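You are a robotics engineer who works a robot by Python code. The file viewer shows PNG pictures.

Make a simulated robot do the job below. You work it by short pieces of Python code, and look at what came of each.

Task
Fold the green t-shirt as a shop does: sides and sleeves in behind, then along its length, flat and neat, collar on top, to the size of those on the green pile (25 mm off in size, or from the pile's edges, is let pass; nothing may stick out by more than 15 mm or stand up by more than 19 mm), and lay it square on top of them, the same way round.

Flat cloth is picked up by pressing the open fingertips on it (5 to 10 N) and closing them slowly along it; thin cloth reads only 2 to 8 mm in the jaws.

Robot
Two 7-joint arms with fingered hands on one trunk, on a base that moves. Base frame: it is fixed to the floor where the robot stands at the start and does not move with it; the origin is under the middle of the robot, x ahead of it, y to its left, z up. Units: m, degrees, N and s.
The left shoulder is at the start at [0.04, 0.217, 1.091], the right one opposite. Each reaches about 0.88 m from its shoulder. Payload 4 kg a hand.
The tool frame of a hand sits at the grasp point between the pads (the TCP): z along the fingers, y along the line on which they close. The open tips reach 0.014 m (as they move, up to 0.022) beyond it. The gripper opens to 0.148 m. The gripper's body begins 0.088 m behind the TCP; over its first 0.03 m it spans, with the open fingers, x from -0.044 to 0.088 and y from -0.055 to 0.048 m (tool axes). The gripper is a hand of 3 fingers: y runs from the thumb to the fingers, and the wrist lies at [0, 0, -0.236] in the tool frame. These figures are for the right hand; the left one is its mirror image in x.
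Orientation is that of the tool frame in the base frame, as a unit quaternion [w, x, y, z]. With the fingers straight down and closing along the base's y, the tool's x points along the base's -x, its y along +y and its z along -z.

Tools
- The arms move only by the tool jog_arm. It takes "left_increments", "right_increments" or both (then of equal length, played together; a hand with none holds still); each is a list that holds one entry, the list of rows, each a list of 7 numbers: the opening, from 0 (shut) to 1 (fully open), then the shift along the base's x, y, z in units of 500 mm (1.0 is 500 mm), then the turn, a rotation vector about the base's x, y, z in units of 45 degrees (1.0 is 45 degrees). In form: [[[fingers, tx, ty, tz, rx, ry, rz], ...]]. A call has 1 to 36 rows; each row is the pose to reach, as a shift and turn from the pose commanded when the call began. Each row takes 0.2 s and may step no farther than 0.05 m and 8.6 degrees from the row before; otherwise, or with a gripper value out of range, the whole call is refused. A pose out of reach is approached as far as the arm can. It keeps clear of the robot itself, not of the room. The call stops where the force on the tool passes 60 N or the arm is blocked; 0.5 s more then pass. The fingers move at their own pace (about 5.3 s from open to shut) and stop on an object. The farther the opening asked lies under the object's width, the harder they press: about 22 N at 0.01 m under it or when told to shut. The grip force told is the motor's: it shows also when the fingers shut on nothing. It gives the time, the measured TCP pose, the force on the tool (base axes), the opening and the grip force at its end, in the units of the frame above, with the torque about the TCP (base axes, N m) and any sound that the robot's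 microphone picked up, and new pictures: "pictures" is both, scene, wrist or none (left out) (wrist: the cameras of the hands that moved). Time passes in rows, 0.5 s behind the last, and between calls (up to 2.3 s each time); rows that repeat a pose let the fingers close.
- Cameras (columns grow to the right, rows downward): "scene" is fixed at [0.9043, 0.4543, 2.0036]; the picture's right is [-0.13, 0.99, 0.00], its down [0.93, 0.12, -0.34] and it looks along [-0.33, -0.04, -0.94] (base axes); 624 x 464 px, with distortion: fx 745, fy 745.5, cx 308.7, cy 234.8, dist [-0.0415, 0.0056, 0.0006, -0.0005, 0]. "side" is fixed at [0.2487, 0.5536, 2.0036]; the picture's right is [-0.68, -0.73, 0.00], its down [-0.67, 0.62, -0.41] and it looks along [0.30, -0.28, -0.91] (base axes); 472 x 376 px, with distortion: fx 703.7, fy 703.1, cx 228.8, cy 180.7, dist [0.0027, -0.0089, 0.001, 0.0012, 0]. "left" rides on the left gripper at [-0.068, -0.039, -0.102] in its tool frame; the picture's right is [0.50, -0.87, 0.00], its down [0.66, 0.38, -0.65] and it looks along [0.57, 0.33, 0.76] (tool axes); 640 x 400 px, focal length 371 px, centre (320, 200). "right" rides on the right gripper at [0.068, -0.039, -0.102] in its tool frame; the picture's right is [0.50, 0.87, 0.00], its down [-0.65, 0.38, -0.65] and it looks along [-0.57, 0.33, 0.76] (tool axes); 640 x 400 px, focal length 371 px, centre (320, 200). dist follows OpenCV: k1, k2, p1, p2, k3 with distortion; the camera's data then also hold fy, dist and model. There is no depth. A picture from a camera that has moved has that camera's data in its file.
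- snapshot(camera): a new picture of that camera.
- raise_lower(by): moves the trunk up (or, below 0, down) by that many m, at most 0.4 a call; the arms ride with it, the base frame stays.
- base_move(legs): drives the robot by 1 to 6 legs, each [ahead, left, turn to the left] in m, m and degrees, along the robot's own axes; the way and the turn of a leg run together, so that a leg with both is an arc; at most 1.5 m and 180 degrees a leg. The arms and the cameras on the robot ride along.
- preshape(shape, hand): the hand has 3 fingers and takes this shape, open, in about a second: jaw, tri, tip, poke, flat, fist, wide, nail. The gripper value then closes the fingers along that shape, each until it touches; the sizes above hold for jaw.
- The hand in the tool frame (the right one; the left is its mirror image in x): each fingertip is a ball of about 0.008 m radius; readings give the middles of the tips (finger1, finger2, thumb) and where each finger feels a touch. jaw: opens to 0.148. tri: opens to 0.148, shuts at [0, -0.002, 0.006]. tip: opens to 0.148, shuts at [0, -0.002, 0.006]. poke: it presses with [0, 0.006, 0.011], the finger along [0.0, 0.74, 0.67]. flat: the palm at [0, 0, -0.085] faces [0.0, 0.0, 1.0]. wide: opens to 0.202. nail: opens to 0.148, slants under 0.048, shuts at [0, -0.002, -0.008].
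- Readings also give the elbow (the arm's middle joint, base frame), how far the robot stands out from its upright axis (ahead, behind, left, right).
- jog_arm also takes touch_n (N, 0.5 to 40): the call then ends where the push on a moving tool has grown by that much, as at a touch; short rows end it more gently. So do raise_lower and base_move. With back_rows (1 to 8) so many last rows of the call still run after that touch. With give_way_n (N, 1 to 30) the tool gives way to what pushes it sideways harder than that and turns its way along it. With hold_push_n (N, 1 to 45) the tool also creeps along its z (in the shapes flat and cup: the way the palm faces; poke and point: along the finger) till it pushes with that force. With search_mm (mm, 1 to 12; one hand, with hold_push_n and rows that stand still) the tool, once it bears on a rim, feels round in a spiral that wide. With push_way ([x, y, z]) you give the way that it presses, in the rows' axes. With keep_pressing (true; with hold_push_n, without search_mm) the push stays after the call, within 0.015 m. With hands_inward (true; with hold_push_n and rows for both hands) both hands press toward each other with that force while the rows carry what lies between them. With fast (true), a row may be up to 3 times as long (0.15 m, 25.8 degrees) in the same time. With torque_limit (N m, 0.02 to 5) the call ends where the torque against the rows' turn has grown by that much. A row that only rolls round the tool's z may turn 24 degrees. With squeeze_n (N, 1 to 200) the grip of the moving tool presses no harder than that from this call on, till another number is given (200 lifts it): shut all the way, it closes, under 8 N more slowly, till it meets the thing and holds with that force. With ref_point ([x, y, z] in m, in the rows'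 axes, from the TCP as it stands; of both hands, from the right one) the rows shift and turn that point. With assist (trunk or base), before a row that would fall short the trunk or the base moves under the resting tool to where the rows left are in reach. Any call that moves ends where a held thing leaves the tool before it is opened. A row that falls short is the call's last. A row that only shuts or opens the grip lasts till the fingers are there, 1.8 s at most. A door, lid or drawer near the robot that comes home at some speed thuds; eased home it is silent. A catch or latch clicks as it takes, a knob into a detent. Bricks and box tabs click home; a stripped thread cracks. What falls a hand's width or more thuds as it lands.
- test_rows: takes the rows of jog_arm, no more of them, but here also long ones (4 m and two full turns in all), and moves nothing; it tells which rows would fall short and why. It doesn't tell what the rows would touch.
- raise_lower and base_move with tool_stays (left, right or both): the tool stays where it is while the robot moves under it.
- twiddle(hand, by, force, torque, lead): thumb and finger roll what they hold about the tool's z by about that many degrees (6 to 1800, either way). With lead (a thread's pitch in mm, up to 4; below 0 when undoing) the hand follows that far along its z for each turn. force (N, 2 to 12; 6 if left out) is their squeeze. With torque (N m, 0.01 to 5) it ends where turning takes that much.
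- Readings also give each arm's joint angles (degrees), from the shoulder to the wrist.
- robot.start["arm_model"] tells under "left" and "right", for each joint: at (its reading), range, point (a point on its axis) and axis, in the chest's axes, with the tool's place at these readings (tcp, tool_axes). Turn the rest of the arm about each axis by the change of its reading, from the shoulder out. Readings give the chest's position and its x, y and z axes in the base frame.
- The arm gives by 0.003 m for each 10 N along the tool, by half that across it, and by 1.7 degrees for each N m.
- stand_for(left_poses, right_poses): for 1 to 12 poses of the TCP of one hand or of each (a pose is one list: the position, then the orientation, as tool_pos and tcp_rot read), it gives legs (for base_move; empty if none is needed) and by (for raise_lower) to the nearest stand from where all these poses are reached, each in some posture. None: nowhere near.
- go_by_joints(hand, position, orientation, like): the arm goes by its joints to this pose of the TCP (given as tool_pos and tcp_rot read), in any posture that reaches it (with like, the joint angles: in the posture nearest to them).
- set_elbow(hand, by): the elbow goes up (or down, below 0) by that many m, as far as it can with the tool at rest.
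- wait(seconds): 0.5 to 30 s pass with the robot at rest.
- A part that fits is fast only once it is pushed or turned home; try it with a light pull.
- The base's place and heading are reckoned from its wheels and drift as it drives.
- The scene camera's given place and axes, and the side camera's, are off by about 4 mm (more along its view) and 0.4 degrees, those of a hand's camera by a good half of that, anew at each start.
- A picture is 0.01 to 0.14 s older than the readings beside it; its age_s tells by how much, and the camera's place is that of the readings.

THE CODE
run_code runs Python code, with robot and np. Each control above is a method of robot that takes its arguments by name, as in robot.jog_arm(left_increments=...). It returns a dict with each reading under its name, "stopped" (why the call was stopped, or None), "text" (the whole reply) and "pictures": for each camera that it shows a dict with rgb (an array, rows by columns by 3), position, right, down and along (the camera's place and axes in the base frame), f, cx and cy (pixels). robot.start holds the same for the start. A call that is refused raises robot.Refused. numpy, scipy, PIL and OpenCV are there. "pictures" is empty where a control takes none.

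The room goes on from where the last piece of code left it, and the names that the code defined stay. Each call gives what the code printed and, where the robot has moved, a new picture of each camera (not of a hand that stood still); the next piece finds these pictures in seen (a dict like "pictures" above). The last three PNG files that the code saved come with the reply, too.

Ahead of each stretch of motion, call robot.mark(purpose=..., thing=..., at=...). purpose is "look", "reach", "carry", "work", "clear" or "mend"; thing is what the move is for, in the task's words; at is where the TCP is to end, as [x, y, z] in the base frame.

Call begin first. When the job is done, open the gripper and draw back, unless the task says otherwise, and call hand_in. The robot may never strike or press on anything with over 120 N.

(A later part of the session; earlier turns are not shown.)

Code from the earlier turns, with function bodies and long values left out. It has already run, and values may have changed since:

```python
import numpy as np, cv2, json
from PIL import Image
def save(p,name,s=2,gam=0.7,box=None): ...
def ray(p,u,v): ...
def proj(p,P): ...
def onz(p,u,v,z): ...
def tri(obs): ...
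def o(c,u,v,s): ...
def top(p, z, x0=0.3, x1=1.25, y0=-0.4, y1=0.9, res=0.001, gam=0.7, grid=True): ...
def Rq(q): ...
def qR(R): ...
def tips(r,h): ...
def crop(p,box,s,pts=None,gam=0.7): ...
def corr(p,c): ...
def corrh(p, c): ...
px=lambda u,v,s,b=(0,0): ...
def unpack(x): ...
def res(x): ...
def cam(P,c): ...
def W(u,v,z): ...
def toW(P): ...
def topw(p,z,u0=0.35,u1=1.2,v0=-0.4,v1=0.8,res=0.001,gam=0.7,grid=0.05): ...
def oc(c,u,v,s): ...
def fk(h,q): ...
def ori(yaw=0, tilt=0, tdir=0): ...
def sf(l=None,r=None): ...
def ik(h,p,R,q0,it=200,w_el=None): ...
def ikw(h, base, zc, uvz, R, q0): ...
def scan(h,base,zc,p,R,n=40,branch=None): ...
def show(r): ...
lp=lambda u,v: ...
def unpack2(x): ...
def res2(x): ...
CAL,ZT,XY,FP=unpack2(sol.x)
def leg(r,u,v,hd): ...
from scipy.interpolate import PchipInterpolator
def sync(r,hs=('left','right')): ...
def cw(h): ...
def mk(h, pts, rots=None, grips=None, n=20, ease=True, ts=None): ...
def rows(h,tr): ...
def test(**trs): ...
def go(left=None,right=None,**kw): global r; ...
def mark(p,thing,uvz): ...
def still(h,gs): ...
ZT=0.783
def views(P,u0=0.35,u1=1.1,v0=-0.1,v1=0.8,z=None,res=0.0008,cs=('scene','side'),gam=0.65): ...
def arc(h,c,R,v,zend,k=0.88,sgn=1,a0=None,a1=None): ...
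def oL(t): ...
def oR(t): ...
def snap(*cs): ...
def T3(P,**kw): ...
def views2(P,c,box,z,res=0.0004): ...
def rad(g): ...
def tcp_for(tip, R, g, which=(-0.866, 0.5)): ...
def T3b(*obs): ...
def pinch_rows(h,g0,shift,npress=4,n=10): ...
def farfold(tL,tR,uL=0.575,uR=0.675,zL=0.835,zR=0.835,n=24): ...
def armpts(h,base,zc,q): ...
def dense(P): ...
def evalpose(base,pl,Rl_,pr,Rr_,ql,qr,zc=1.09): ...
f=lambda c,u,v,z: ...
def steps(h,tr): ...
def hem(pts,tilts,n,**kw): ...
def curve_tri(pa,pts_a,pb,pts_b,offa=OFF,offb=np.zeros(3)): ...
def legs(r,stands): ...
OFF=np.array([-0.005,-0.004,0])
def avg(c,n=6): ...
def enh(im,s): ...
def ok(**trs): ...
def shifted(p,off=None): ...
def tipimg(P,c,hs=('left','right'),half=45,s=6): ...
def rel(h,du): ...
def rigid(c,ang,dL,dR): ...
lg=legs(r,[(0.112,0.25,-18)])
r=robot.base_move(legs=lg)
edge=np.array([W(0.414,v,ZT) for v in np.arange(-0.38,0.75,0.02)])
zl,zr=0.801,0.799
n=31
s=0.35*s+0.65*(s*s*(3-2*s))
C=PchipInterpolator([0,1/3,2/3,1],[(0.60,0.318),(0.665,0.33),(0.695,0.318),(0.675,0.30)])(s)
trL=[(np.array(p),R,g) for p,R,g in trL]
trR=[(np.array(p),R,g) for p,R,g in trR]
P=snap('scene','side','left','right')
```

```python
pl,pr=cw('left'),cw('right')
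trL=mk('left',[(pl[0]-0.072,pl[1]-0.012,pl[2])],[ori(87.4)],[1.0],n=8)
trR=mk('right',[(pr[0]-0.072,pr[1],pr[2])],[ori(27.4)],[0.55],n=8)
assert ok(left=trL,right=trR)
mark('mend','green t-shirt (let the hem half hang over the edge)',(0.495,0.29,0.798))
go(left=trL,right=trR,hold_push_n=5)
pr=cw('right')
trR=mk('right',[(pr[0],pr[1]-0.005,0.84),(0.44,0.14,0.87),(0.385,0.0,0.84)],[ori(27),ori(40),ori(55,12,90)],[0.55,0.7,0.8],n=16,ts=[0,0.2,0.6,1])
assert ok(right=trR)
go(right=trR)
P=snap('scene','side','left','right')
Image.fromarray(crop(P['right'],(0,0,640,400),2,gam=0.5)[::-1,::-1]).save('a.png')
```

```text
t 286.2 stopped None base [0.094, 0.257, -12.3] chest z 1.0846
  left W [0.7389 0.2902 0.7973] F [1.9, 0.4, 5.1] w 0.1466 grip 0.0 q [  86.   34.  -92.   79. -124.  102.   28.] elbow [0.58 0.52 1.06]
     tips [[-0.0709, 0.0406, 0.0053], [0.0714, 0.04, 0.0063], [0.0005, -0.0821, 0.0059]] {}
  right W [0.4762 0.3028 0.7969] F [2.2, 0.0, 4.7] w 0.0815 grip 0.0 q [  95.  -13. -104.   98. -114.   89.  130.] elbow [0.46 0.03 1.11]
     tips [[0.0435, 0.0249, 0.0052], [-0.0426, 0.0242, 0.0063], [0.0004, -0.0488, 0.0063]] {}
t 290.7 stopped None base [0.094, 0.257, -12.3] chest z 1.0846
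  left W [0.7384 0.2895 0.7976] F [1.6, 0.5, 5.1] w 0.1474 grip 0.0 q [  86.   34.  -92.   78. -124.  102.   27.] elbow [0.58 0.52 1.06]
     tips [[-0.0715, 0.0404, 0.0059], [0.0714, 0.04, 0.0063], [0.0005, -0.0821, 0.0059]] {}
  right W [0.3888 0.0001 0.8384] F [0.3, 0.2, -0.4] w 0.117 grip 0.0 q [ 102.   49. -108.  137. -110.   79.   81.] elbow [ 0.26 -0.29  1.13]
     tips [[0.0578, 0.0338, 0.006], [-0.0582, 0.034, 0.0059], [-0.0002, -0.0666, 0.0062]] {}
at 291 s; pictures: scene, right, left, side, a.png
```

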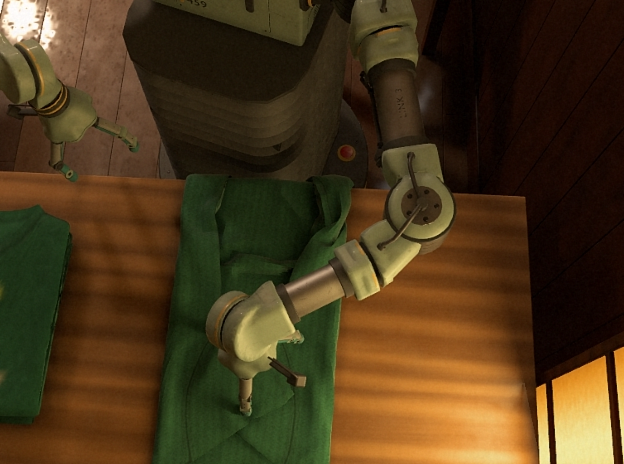

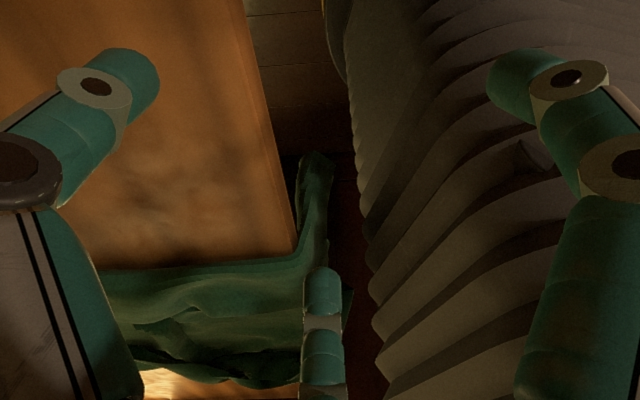

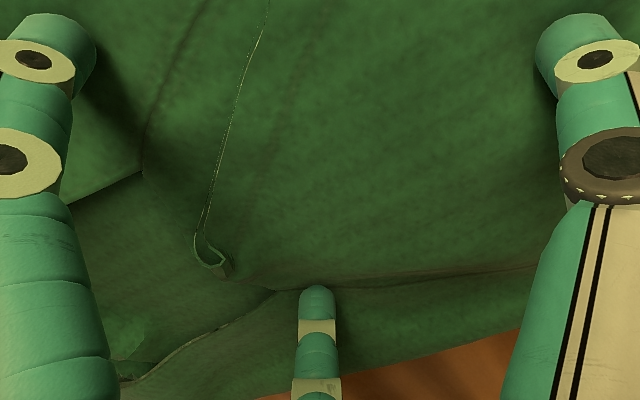

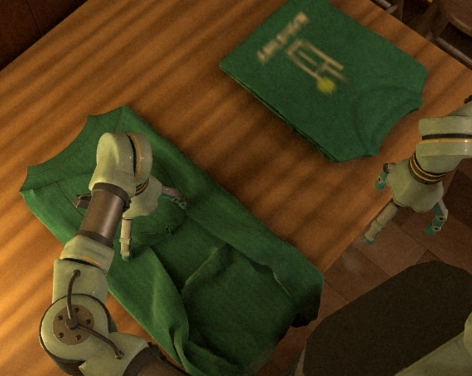

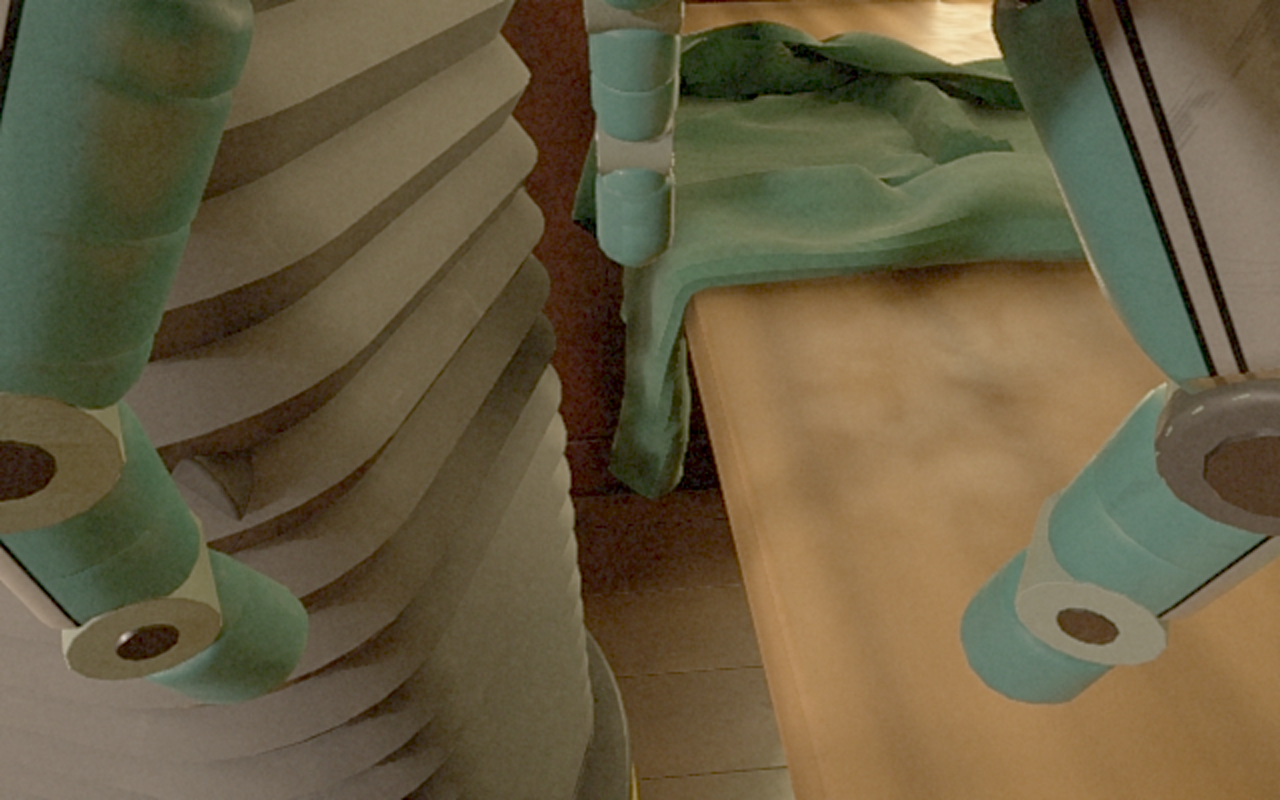

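```python
pl=cw('left')
trL=mk('left',[(0.482,pl[1],pl[2])],[ori(87.4)],[1.0],n=22)
assert ok(left=trL)
go(left=trL,hold_push_n=7)
P=snap('scene','side','left','right')
Image.fromarray(crop(P['right'],(0,0,640,400),2,gam=0.5)[::-1,::-1]).save('a.png')
Image.fromarray(crop(P['side'],(150,200,400,376),5,gam=0.5)).save('b.png')
views(P,0.30,0.85,0.0,0.6,z=0.79,res=0.0006,cs=('scene',))
```

```text
t 296.1 stopped None base [0.094, 0.257, -12.3] chest z 1.0846
  left W [0.4859 0.2883 0.7974] F [1.7, 0.0, 7.0] w 0.147 grip 0.0 q [  80.   40.  -90.  136. -136.  111.   74.] elbow [0.56 0.56 1.03]
     tips [[-0.0715, 0.0404, 0.0059], [0.0714, 0.04, 0.0063], [0.0005, -0.0821, 0.0059]] {}
  right W [0.3889 0.0002 0.8383] F [0.4, 0.5, -0.4] w 0.117 grip 0.0 q [ 102.   49. -108.  137. -110.   79.   81.] elbow [ 0.26 -0.29  1.13]
     tips [[0.0578, 0.0338, 0.006], [-0.0582, 0.034, 0.0059], [-0.0002, -0.0666, 0.0062]] {}
at 297 s; pictures: scene, left, side, a.png, b.png, top_scene.png
```

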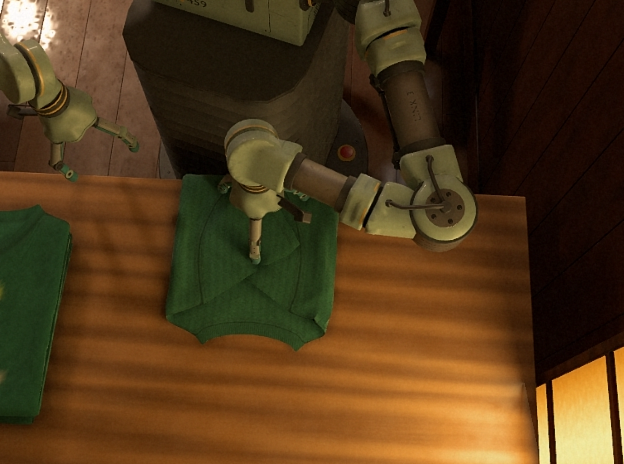

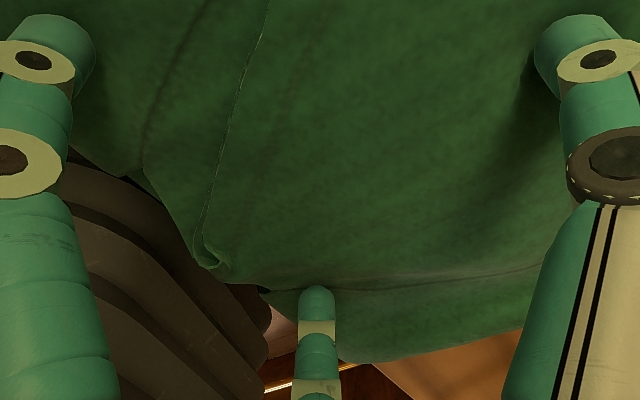

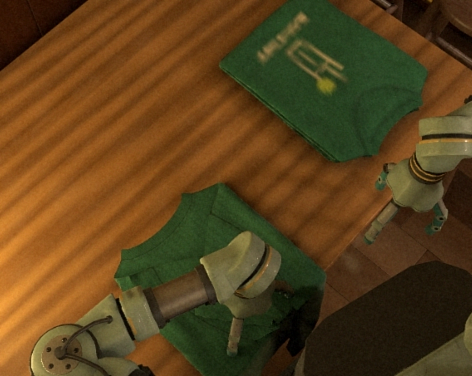

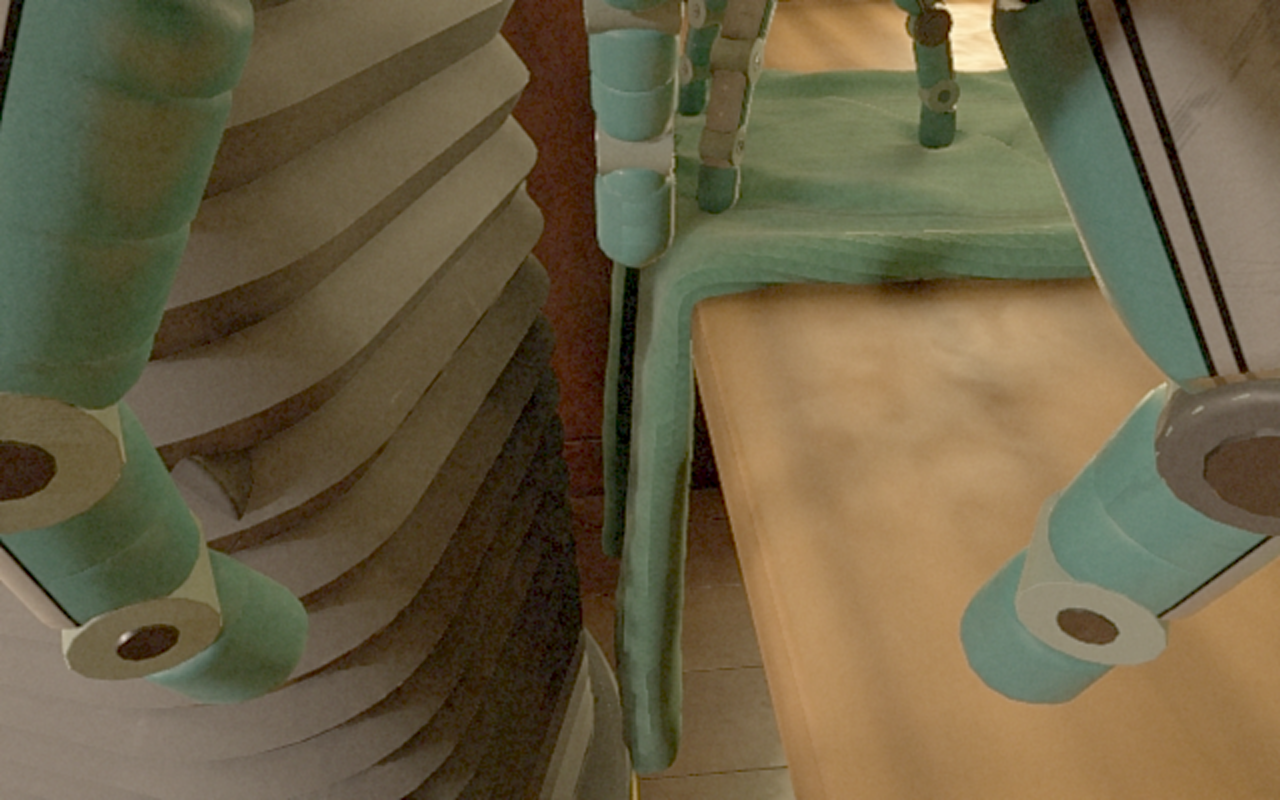

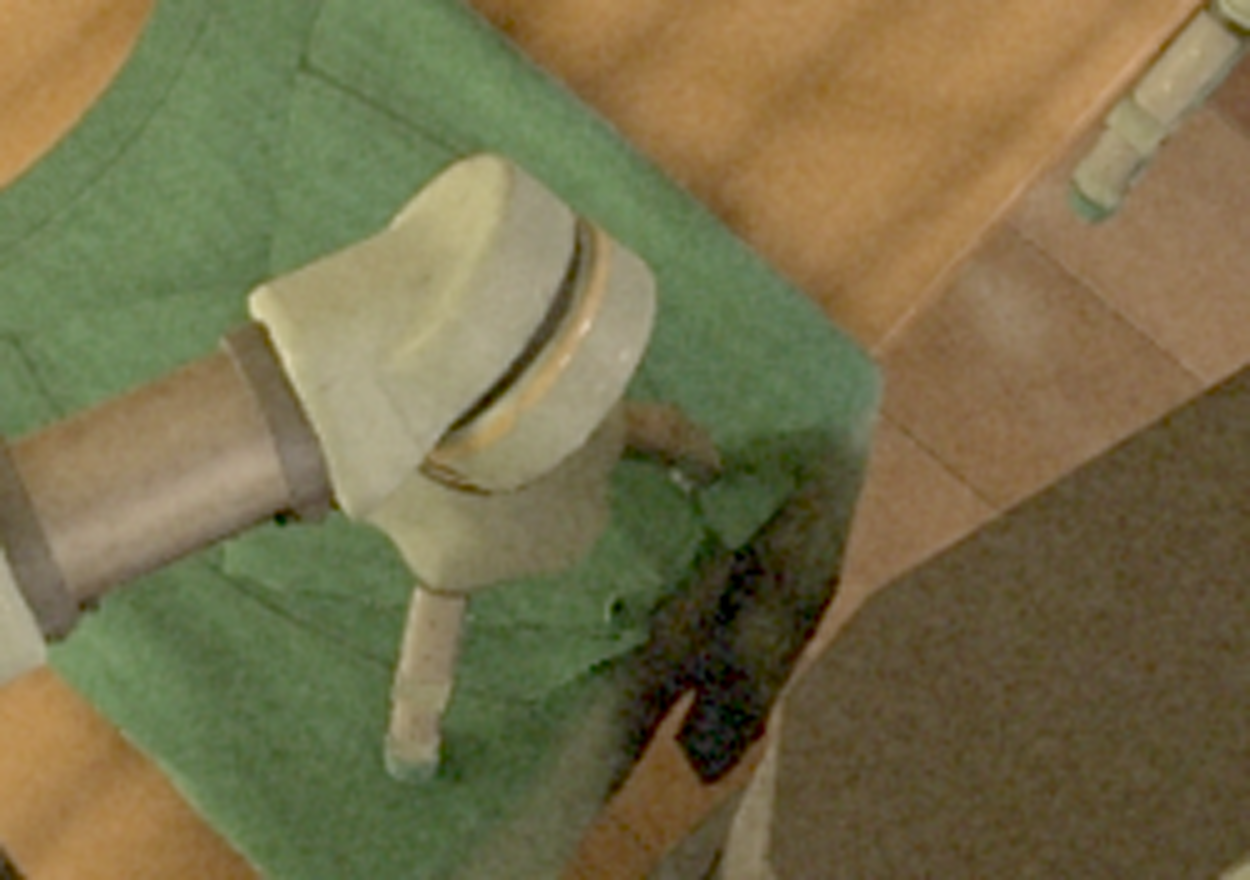

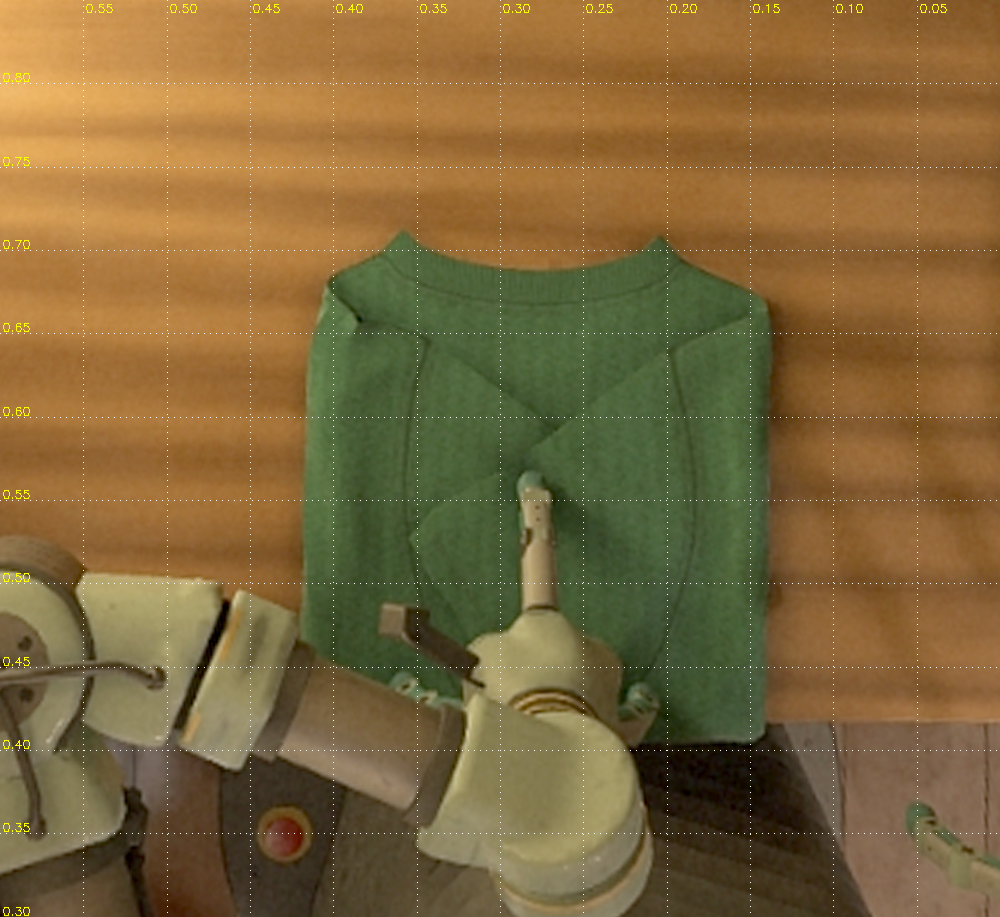

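```python
pl=cw('left')
trL=mk('left',[(0.80,pl[1],pl[2])],[ori(87.4)],[1.0],n=30)
assert ok(left=trL)
mark('mend','green t-shirt (draw the hem half back up over the edge)',(0.80,pl[1],pl[2]))
go(left=trL,hold_push_n=7)
P=snap('scene','side','left','right')
Image.fromarray(crop(P['right'],(0,0,640,400),2,gam=0.5)[::-1,::-1]).save('a.png')
views(P,0.30,1.10,0.0,0.6,z=0.79,res=0.0007)
```

```text
t 304.2 stopped None base [0.0939, 0.257, -12.3] chest z 1.0846
  left W [0.8013 0.2878 0.7959] F [-2.9, 0.0, 6.0] w 0.1459 grip 0.0 q [  87.   25.  -94.   52. -120.  102.   10.] elbow [0.59 0.46 1.06]
     tips [[-0.0715, 0.0404, 0.0059], [0.0696, 0.0408, 0.0058], [0.0004, -0.0815, 0.005]] {}
  right W [0.3886 0.0003 0.8382] F [0.1, 0.1, -0.5] w 0.117 grip 0.1 q [ 102.   49. -108.  137. -110.   79.   81.] elbow [ 0.26 -0.29  1.13]
     tips [[0.0578, 0.0338, 0.006], [-0.0582, 0.034, 0.0059], [-0.0002, -0.0666, 0.0062]] {}
at 305 s; pictures: scene, left, side, a.png, top_scene.png, top_side.png
```

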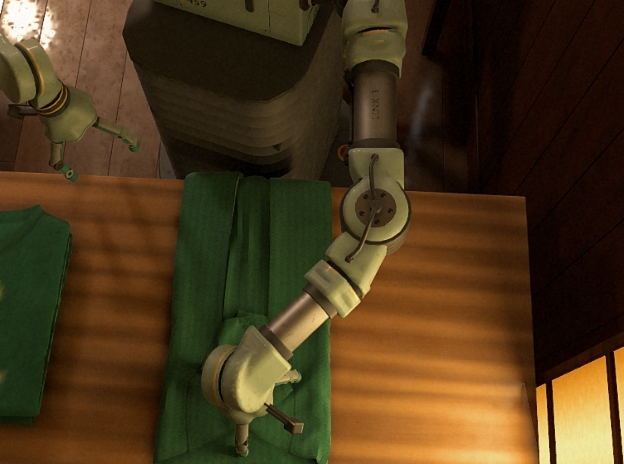

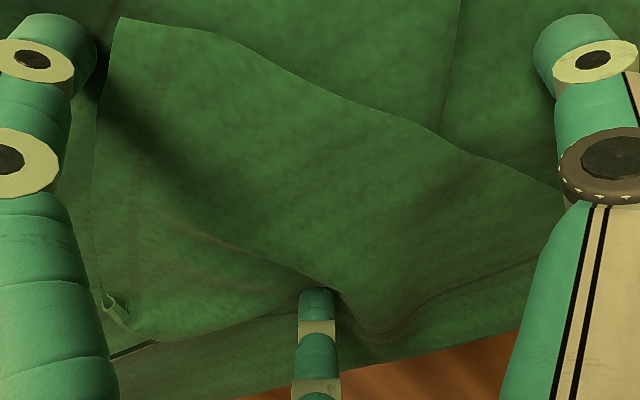

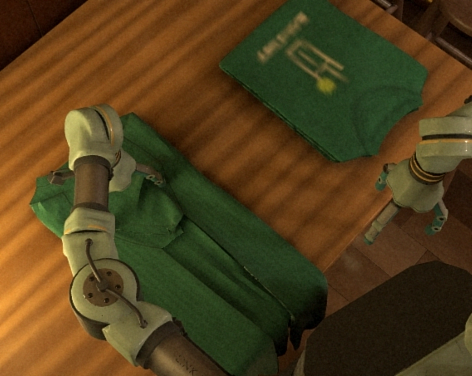

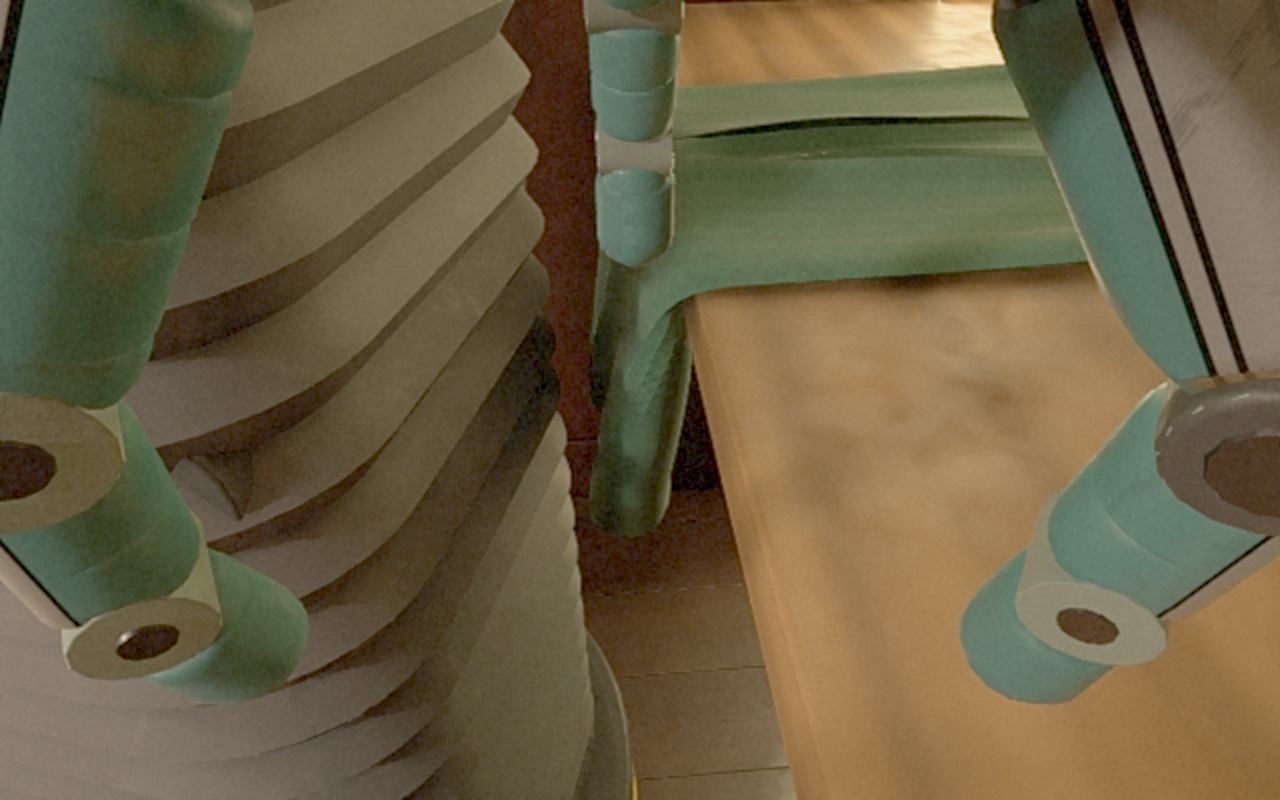

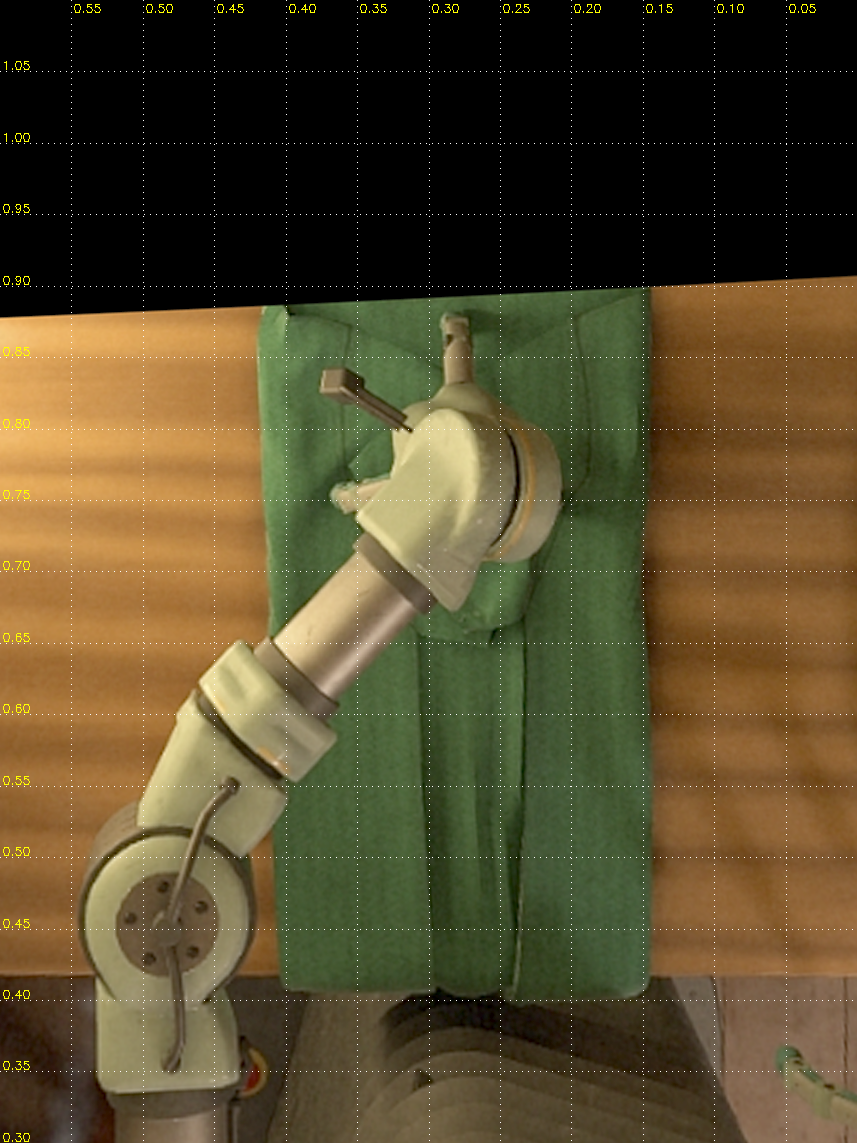

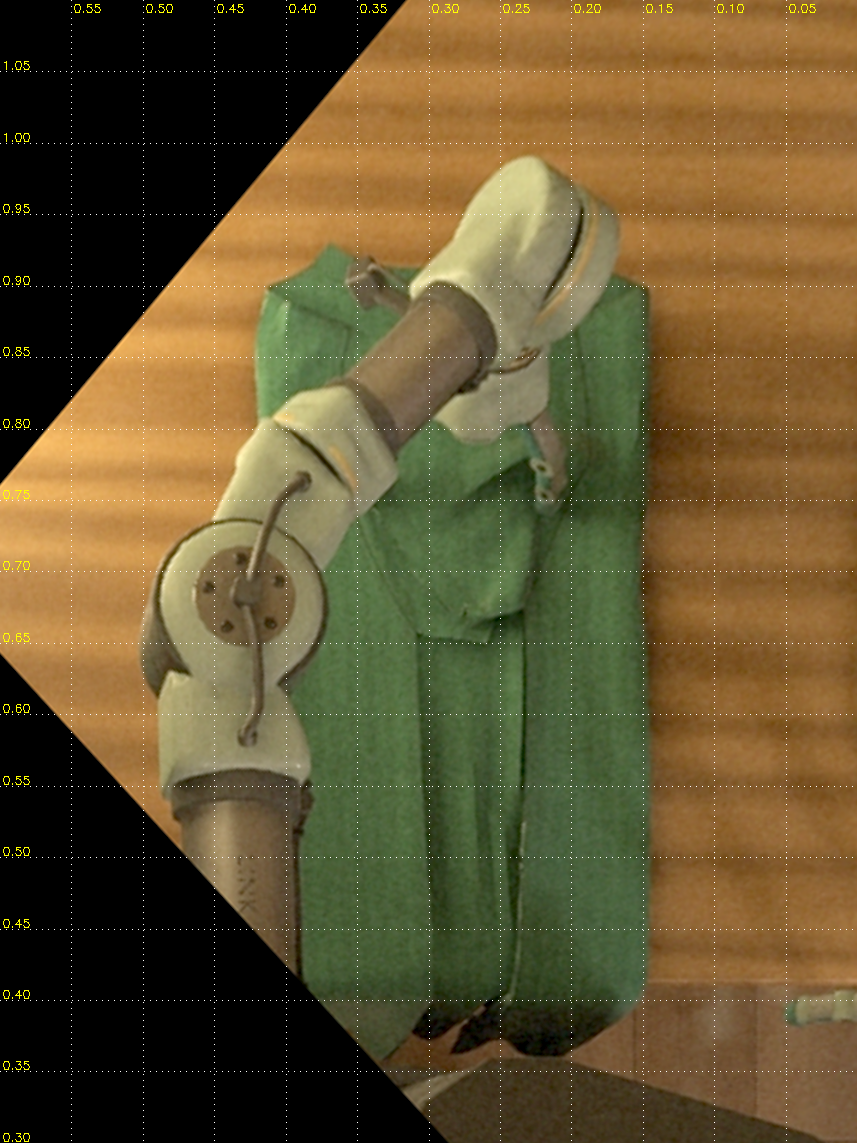

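```python
pts=np.array([W(0.39,0.15,z) for z in np.arange(0.78,0.55,-0.02)]+[W(0.414,v,ZT) for v in np.arange(0,0.5,0.05)])
pR=avg('right',3)
Image.fromarray(crop(shifted(corrh(pR,CAL['right'])),(220,80,420,380),4,pts,0.45)[::-1,::-1]).save('a.png')
```

```text
at 305 s; pictures: a.png
```

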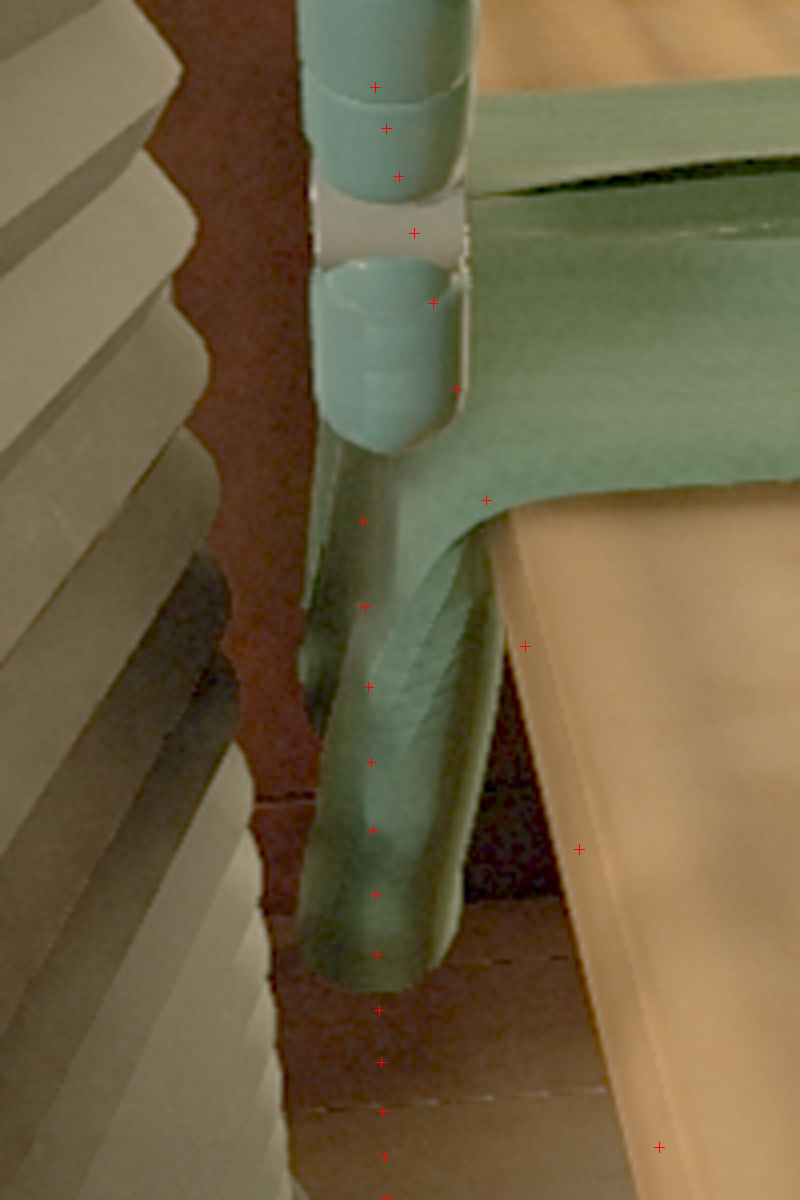

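```python
pl=cw('left')
trL=mk('left',[(pl[0]-0.004,pl[1],0.825),(0.75,0.283,0.84),(0.70,0.279,0.825),(0.695,0.279,0.802)],[ori(88),ori(89),ori(90),ori(90)],[1,1,1,1],n=13,ts=[0,0.22,0.5,0.78,1])
assert ok(left=trL)
go(left=trL)
p=cw('left');p[2]=0.799
trL=[(p,ori(90),1.0)]*3+[(q+[0,0,-0.003],R,g) for q,R,g in mk('left',[(0.805,0.279,0.802)],[ori(90)],[1.0],n=13)]
assert ok(left=trL)
go(left=trL,hold_push_n=9)
P=snap('scene','side','left','right')
Image.fromarray(crop(P['right'],(0,0,640,400),2,gam=0.5)[::-1,::-1]).save('a.png')
views(P,0.30,1.10,0.0,0.6,z=0.79,res=0.0007)
```

```text
t 308.4 stopped None base [0.094, 0.257, -12.3] chest z 1.0845
  left W [0.7    0.2816 0.7986] F [1.0, -0.2, 2.5] w 0.1459 grip 0.1 q [  86.   36.  -92.   89. -126.  103.   39.] elbow [0.57 0.53 1.06]
     tips [[-0.0715, 0.0404, 0.0059], [0.0711, 0.0407, 0.0053], [-0.0005, -0.0827, 0.0054]] {}
  right W [0.389  0.0006 0.8381] F [0.3, 0.3, -0.4] w 0.117 grip 0.0 q [ 102.   49. -108.  137. -110.   79.   81.] elbow [ 0.26 -0.29  1.13]
     tips [[0.0578, 0.0338, 0.006], [-0.0582, 0.034, 0.0059], [-0.0002, -0.0666, 0.0062]] {}
t 312.2 stopped None base [0.094, 0.257, -12.3] chest z 1.0846
  left W [0.8099 0.2815 0.7971] F [-3.0, 0.1, 9.1] w 0.147 grip 0.1 q [  87.   23.  -94.   50. -120.  101.   13.] elbow [0.59 0.45 1.06]
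     tips [[-0.0699, 0.0413, 0.0052], [0.07, 0.0409, 0.0057], [-0.0001, -0.0808, 0.0059]] {}
  right W [0.3884 0.0004 0.8382] F [0.0, 0.3, -0.5] w 0.117 grip 0.1 q [ 102.   49. -108.  137. -110.   79.   81.] elbow [ 0.26 -0.29  1.13]
     tips [[0.0578, 0.0338, 0.006], [-0.0582, 0.034, 0.0059], [-0.0002, -0.0666, 0.0062]] {}
at 313 s; pictures: scene, left, side, a.png, top_scene.png, top_side.png
```

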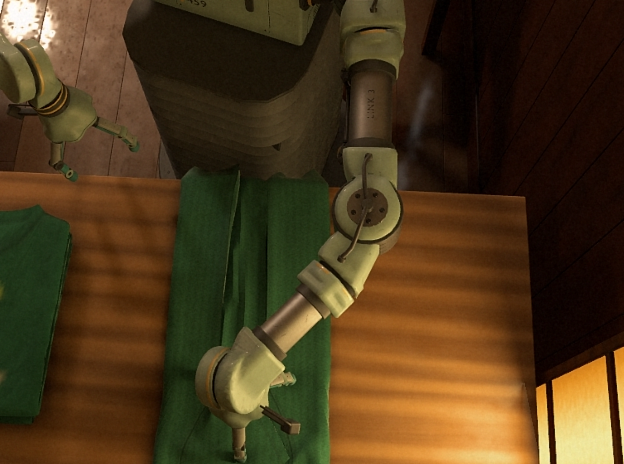

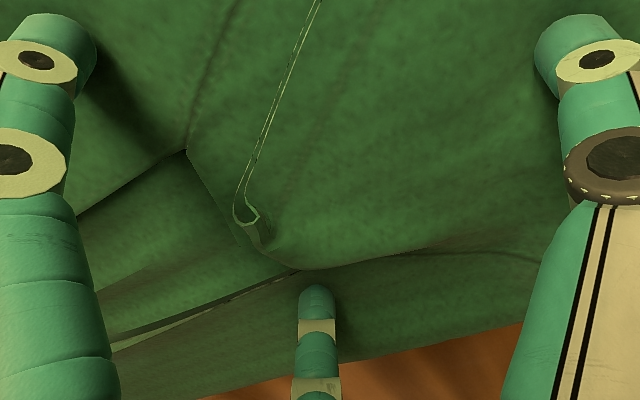

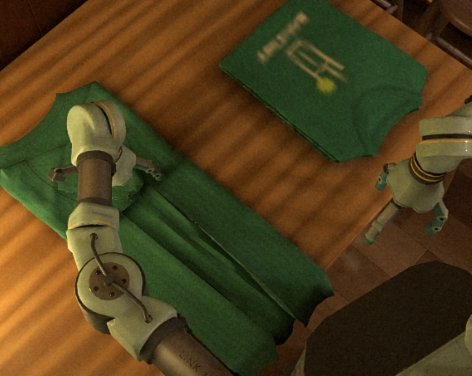

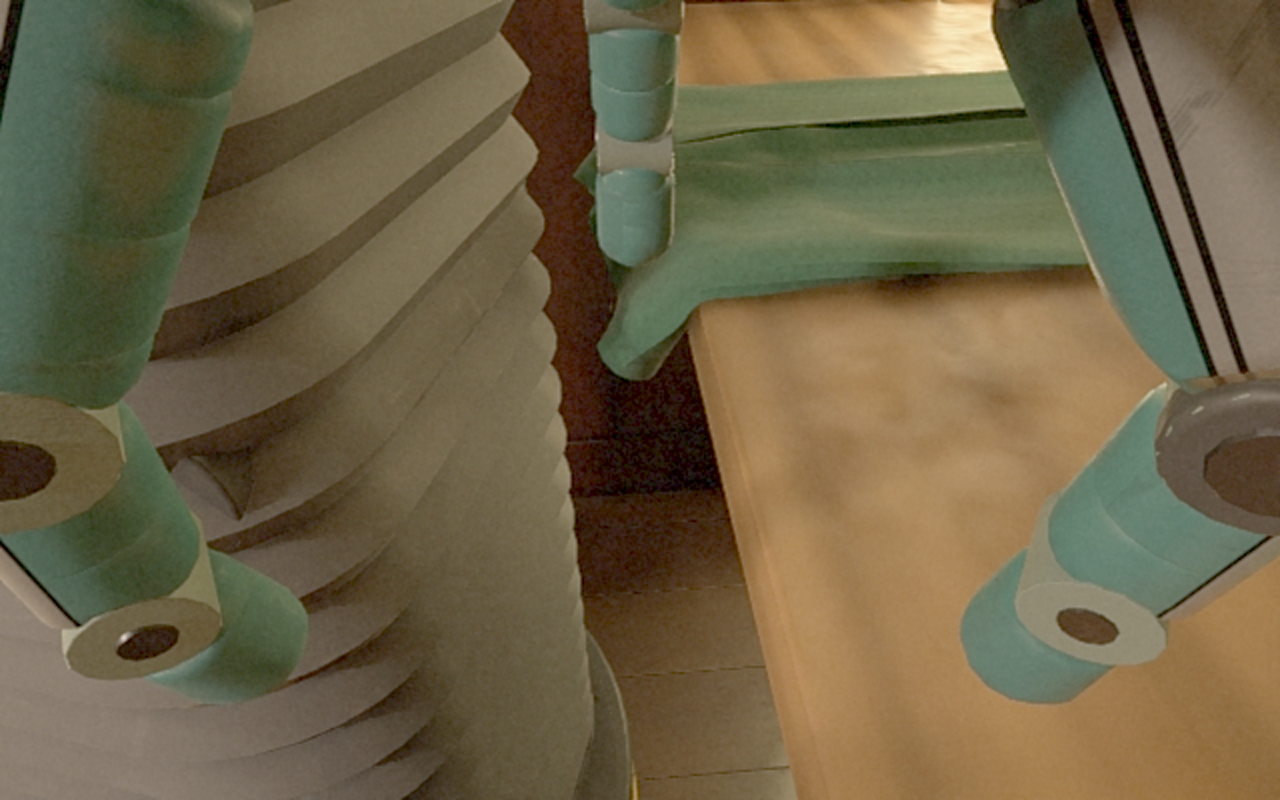

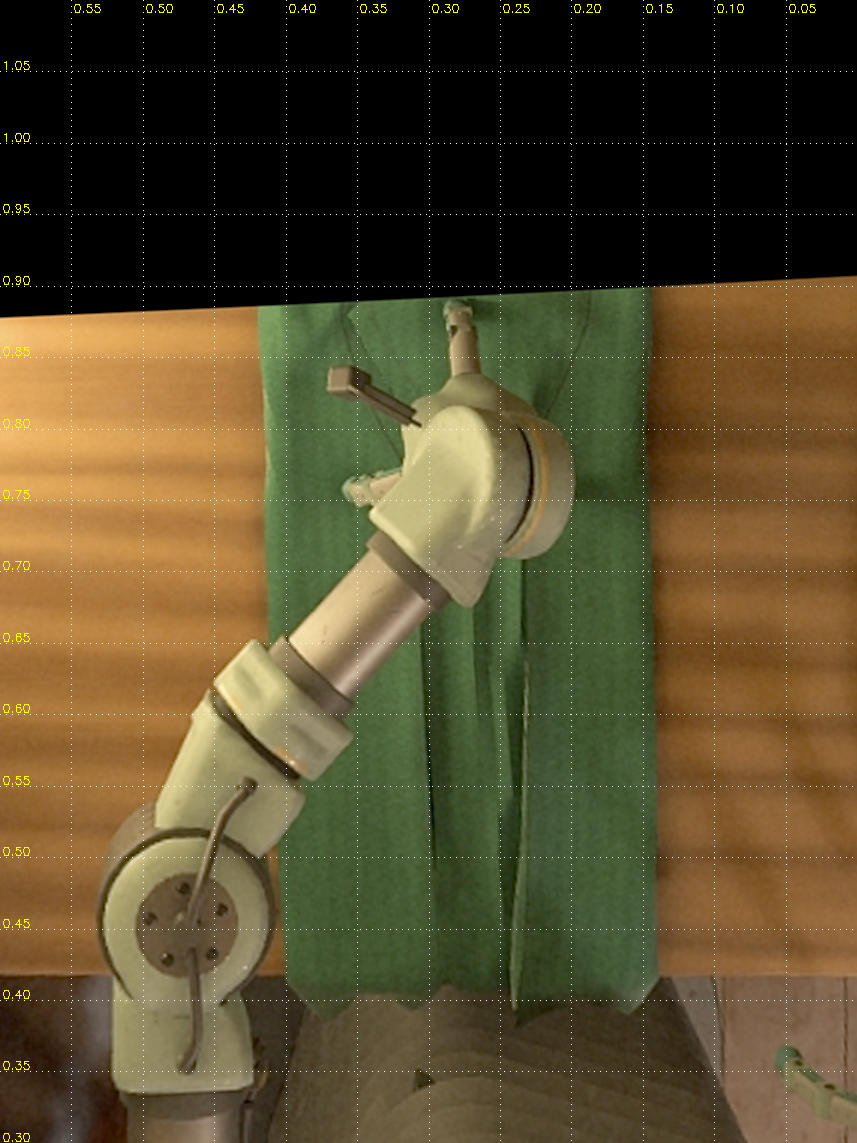

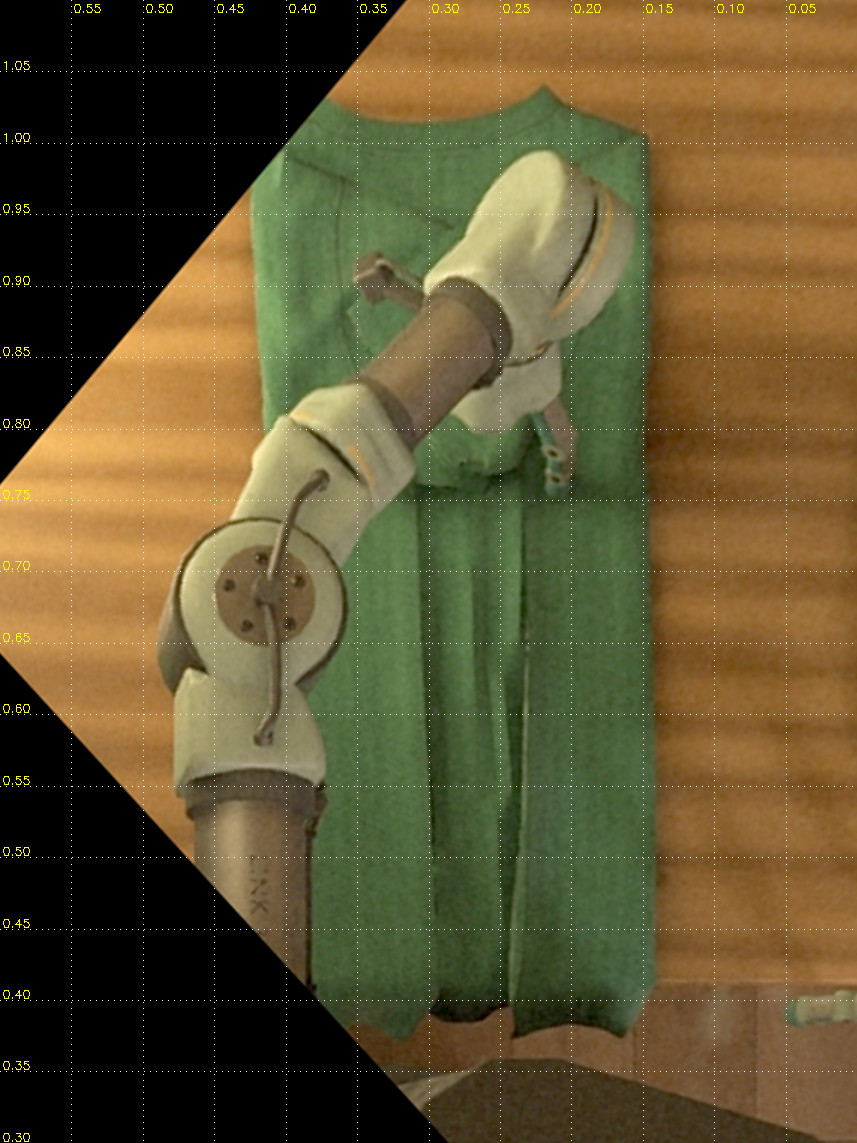

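```python
p=cw('left')
trL=mk('left',[(p[0]+0.017,p[1],p[2])],[ori(90)],[1.0],n=4)
assert ok(left=trL)
go(left=trL,hold_push_n=9)
P=snap('scene','side','left','right')
pts=np.array([W(u,0.15,z) for z in (0.783,0.763,0.743) for u in (0.414,0.394,0.374)])
Image.fromarray(crop(shifted(cam(P,'right')),(220,160,420,380),5,pts,0.45)[::-1,::-1]).save('a.png')
views(P,0.34,0.55,0.1,0.45,z=0.785,res=0.0003)
```

```text
t 314.6 stopped None base [0.0939, 0.2569, -12.3] chest z 1.0846
  left W [0.827  0.2807 0.7968] F [-3.3, -0.5, 10.6] w 0.1474 grip 0.1 q [  87.   19.  -95.   38. -119.  101.    6.] elbow [0.59 0.43 1.06]
     tips [[-0.0702, 0.0407, 0.006], [0.0717, 0.0408, 0.0058], [-0.0005, -0.0823, 0.0057]] {}
  right W [0.3882 0.0001 0.8383] F [0.2, 0.1, -0.3] w 0.117 grip 0.1 q [ 102.   49. -108.  137. -110.   79.   81.] elbow [ 0.26 -0.29  1.13]
     tips [[0.0578, 0.0338, 0.006], [-0.0582, 0.034, 0.0059], [-0.0002, -0.0666, 0.0062]] {}
at 315 s; pictures: scene, left, side, a.png, top_scene.png, top_side.png
```

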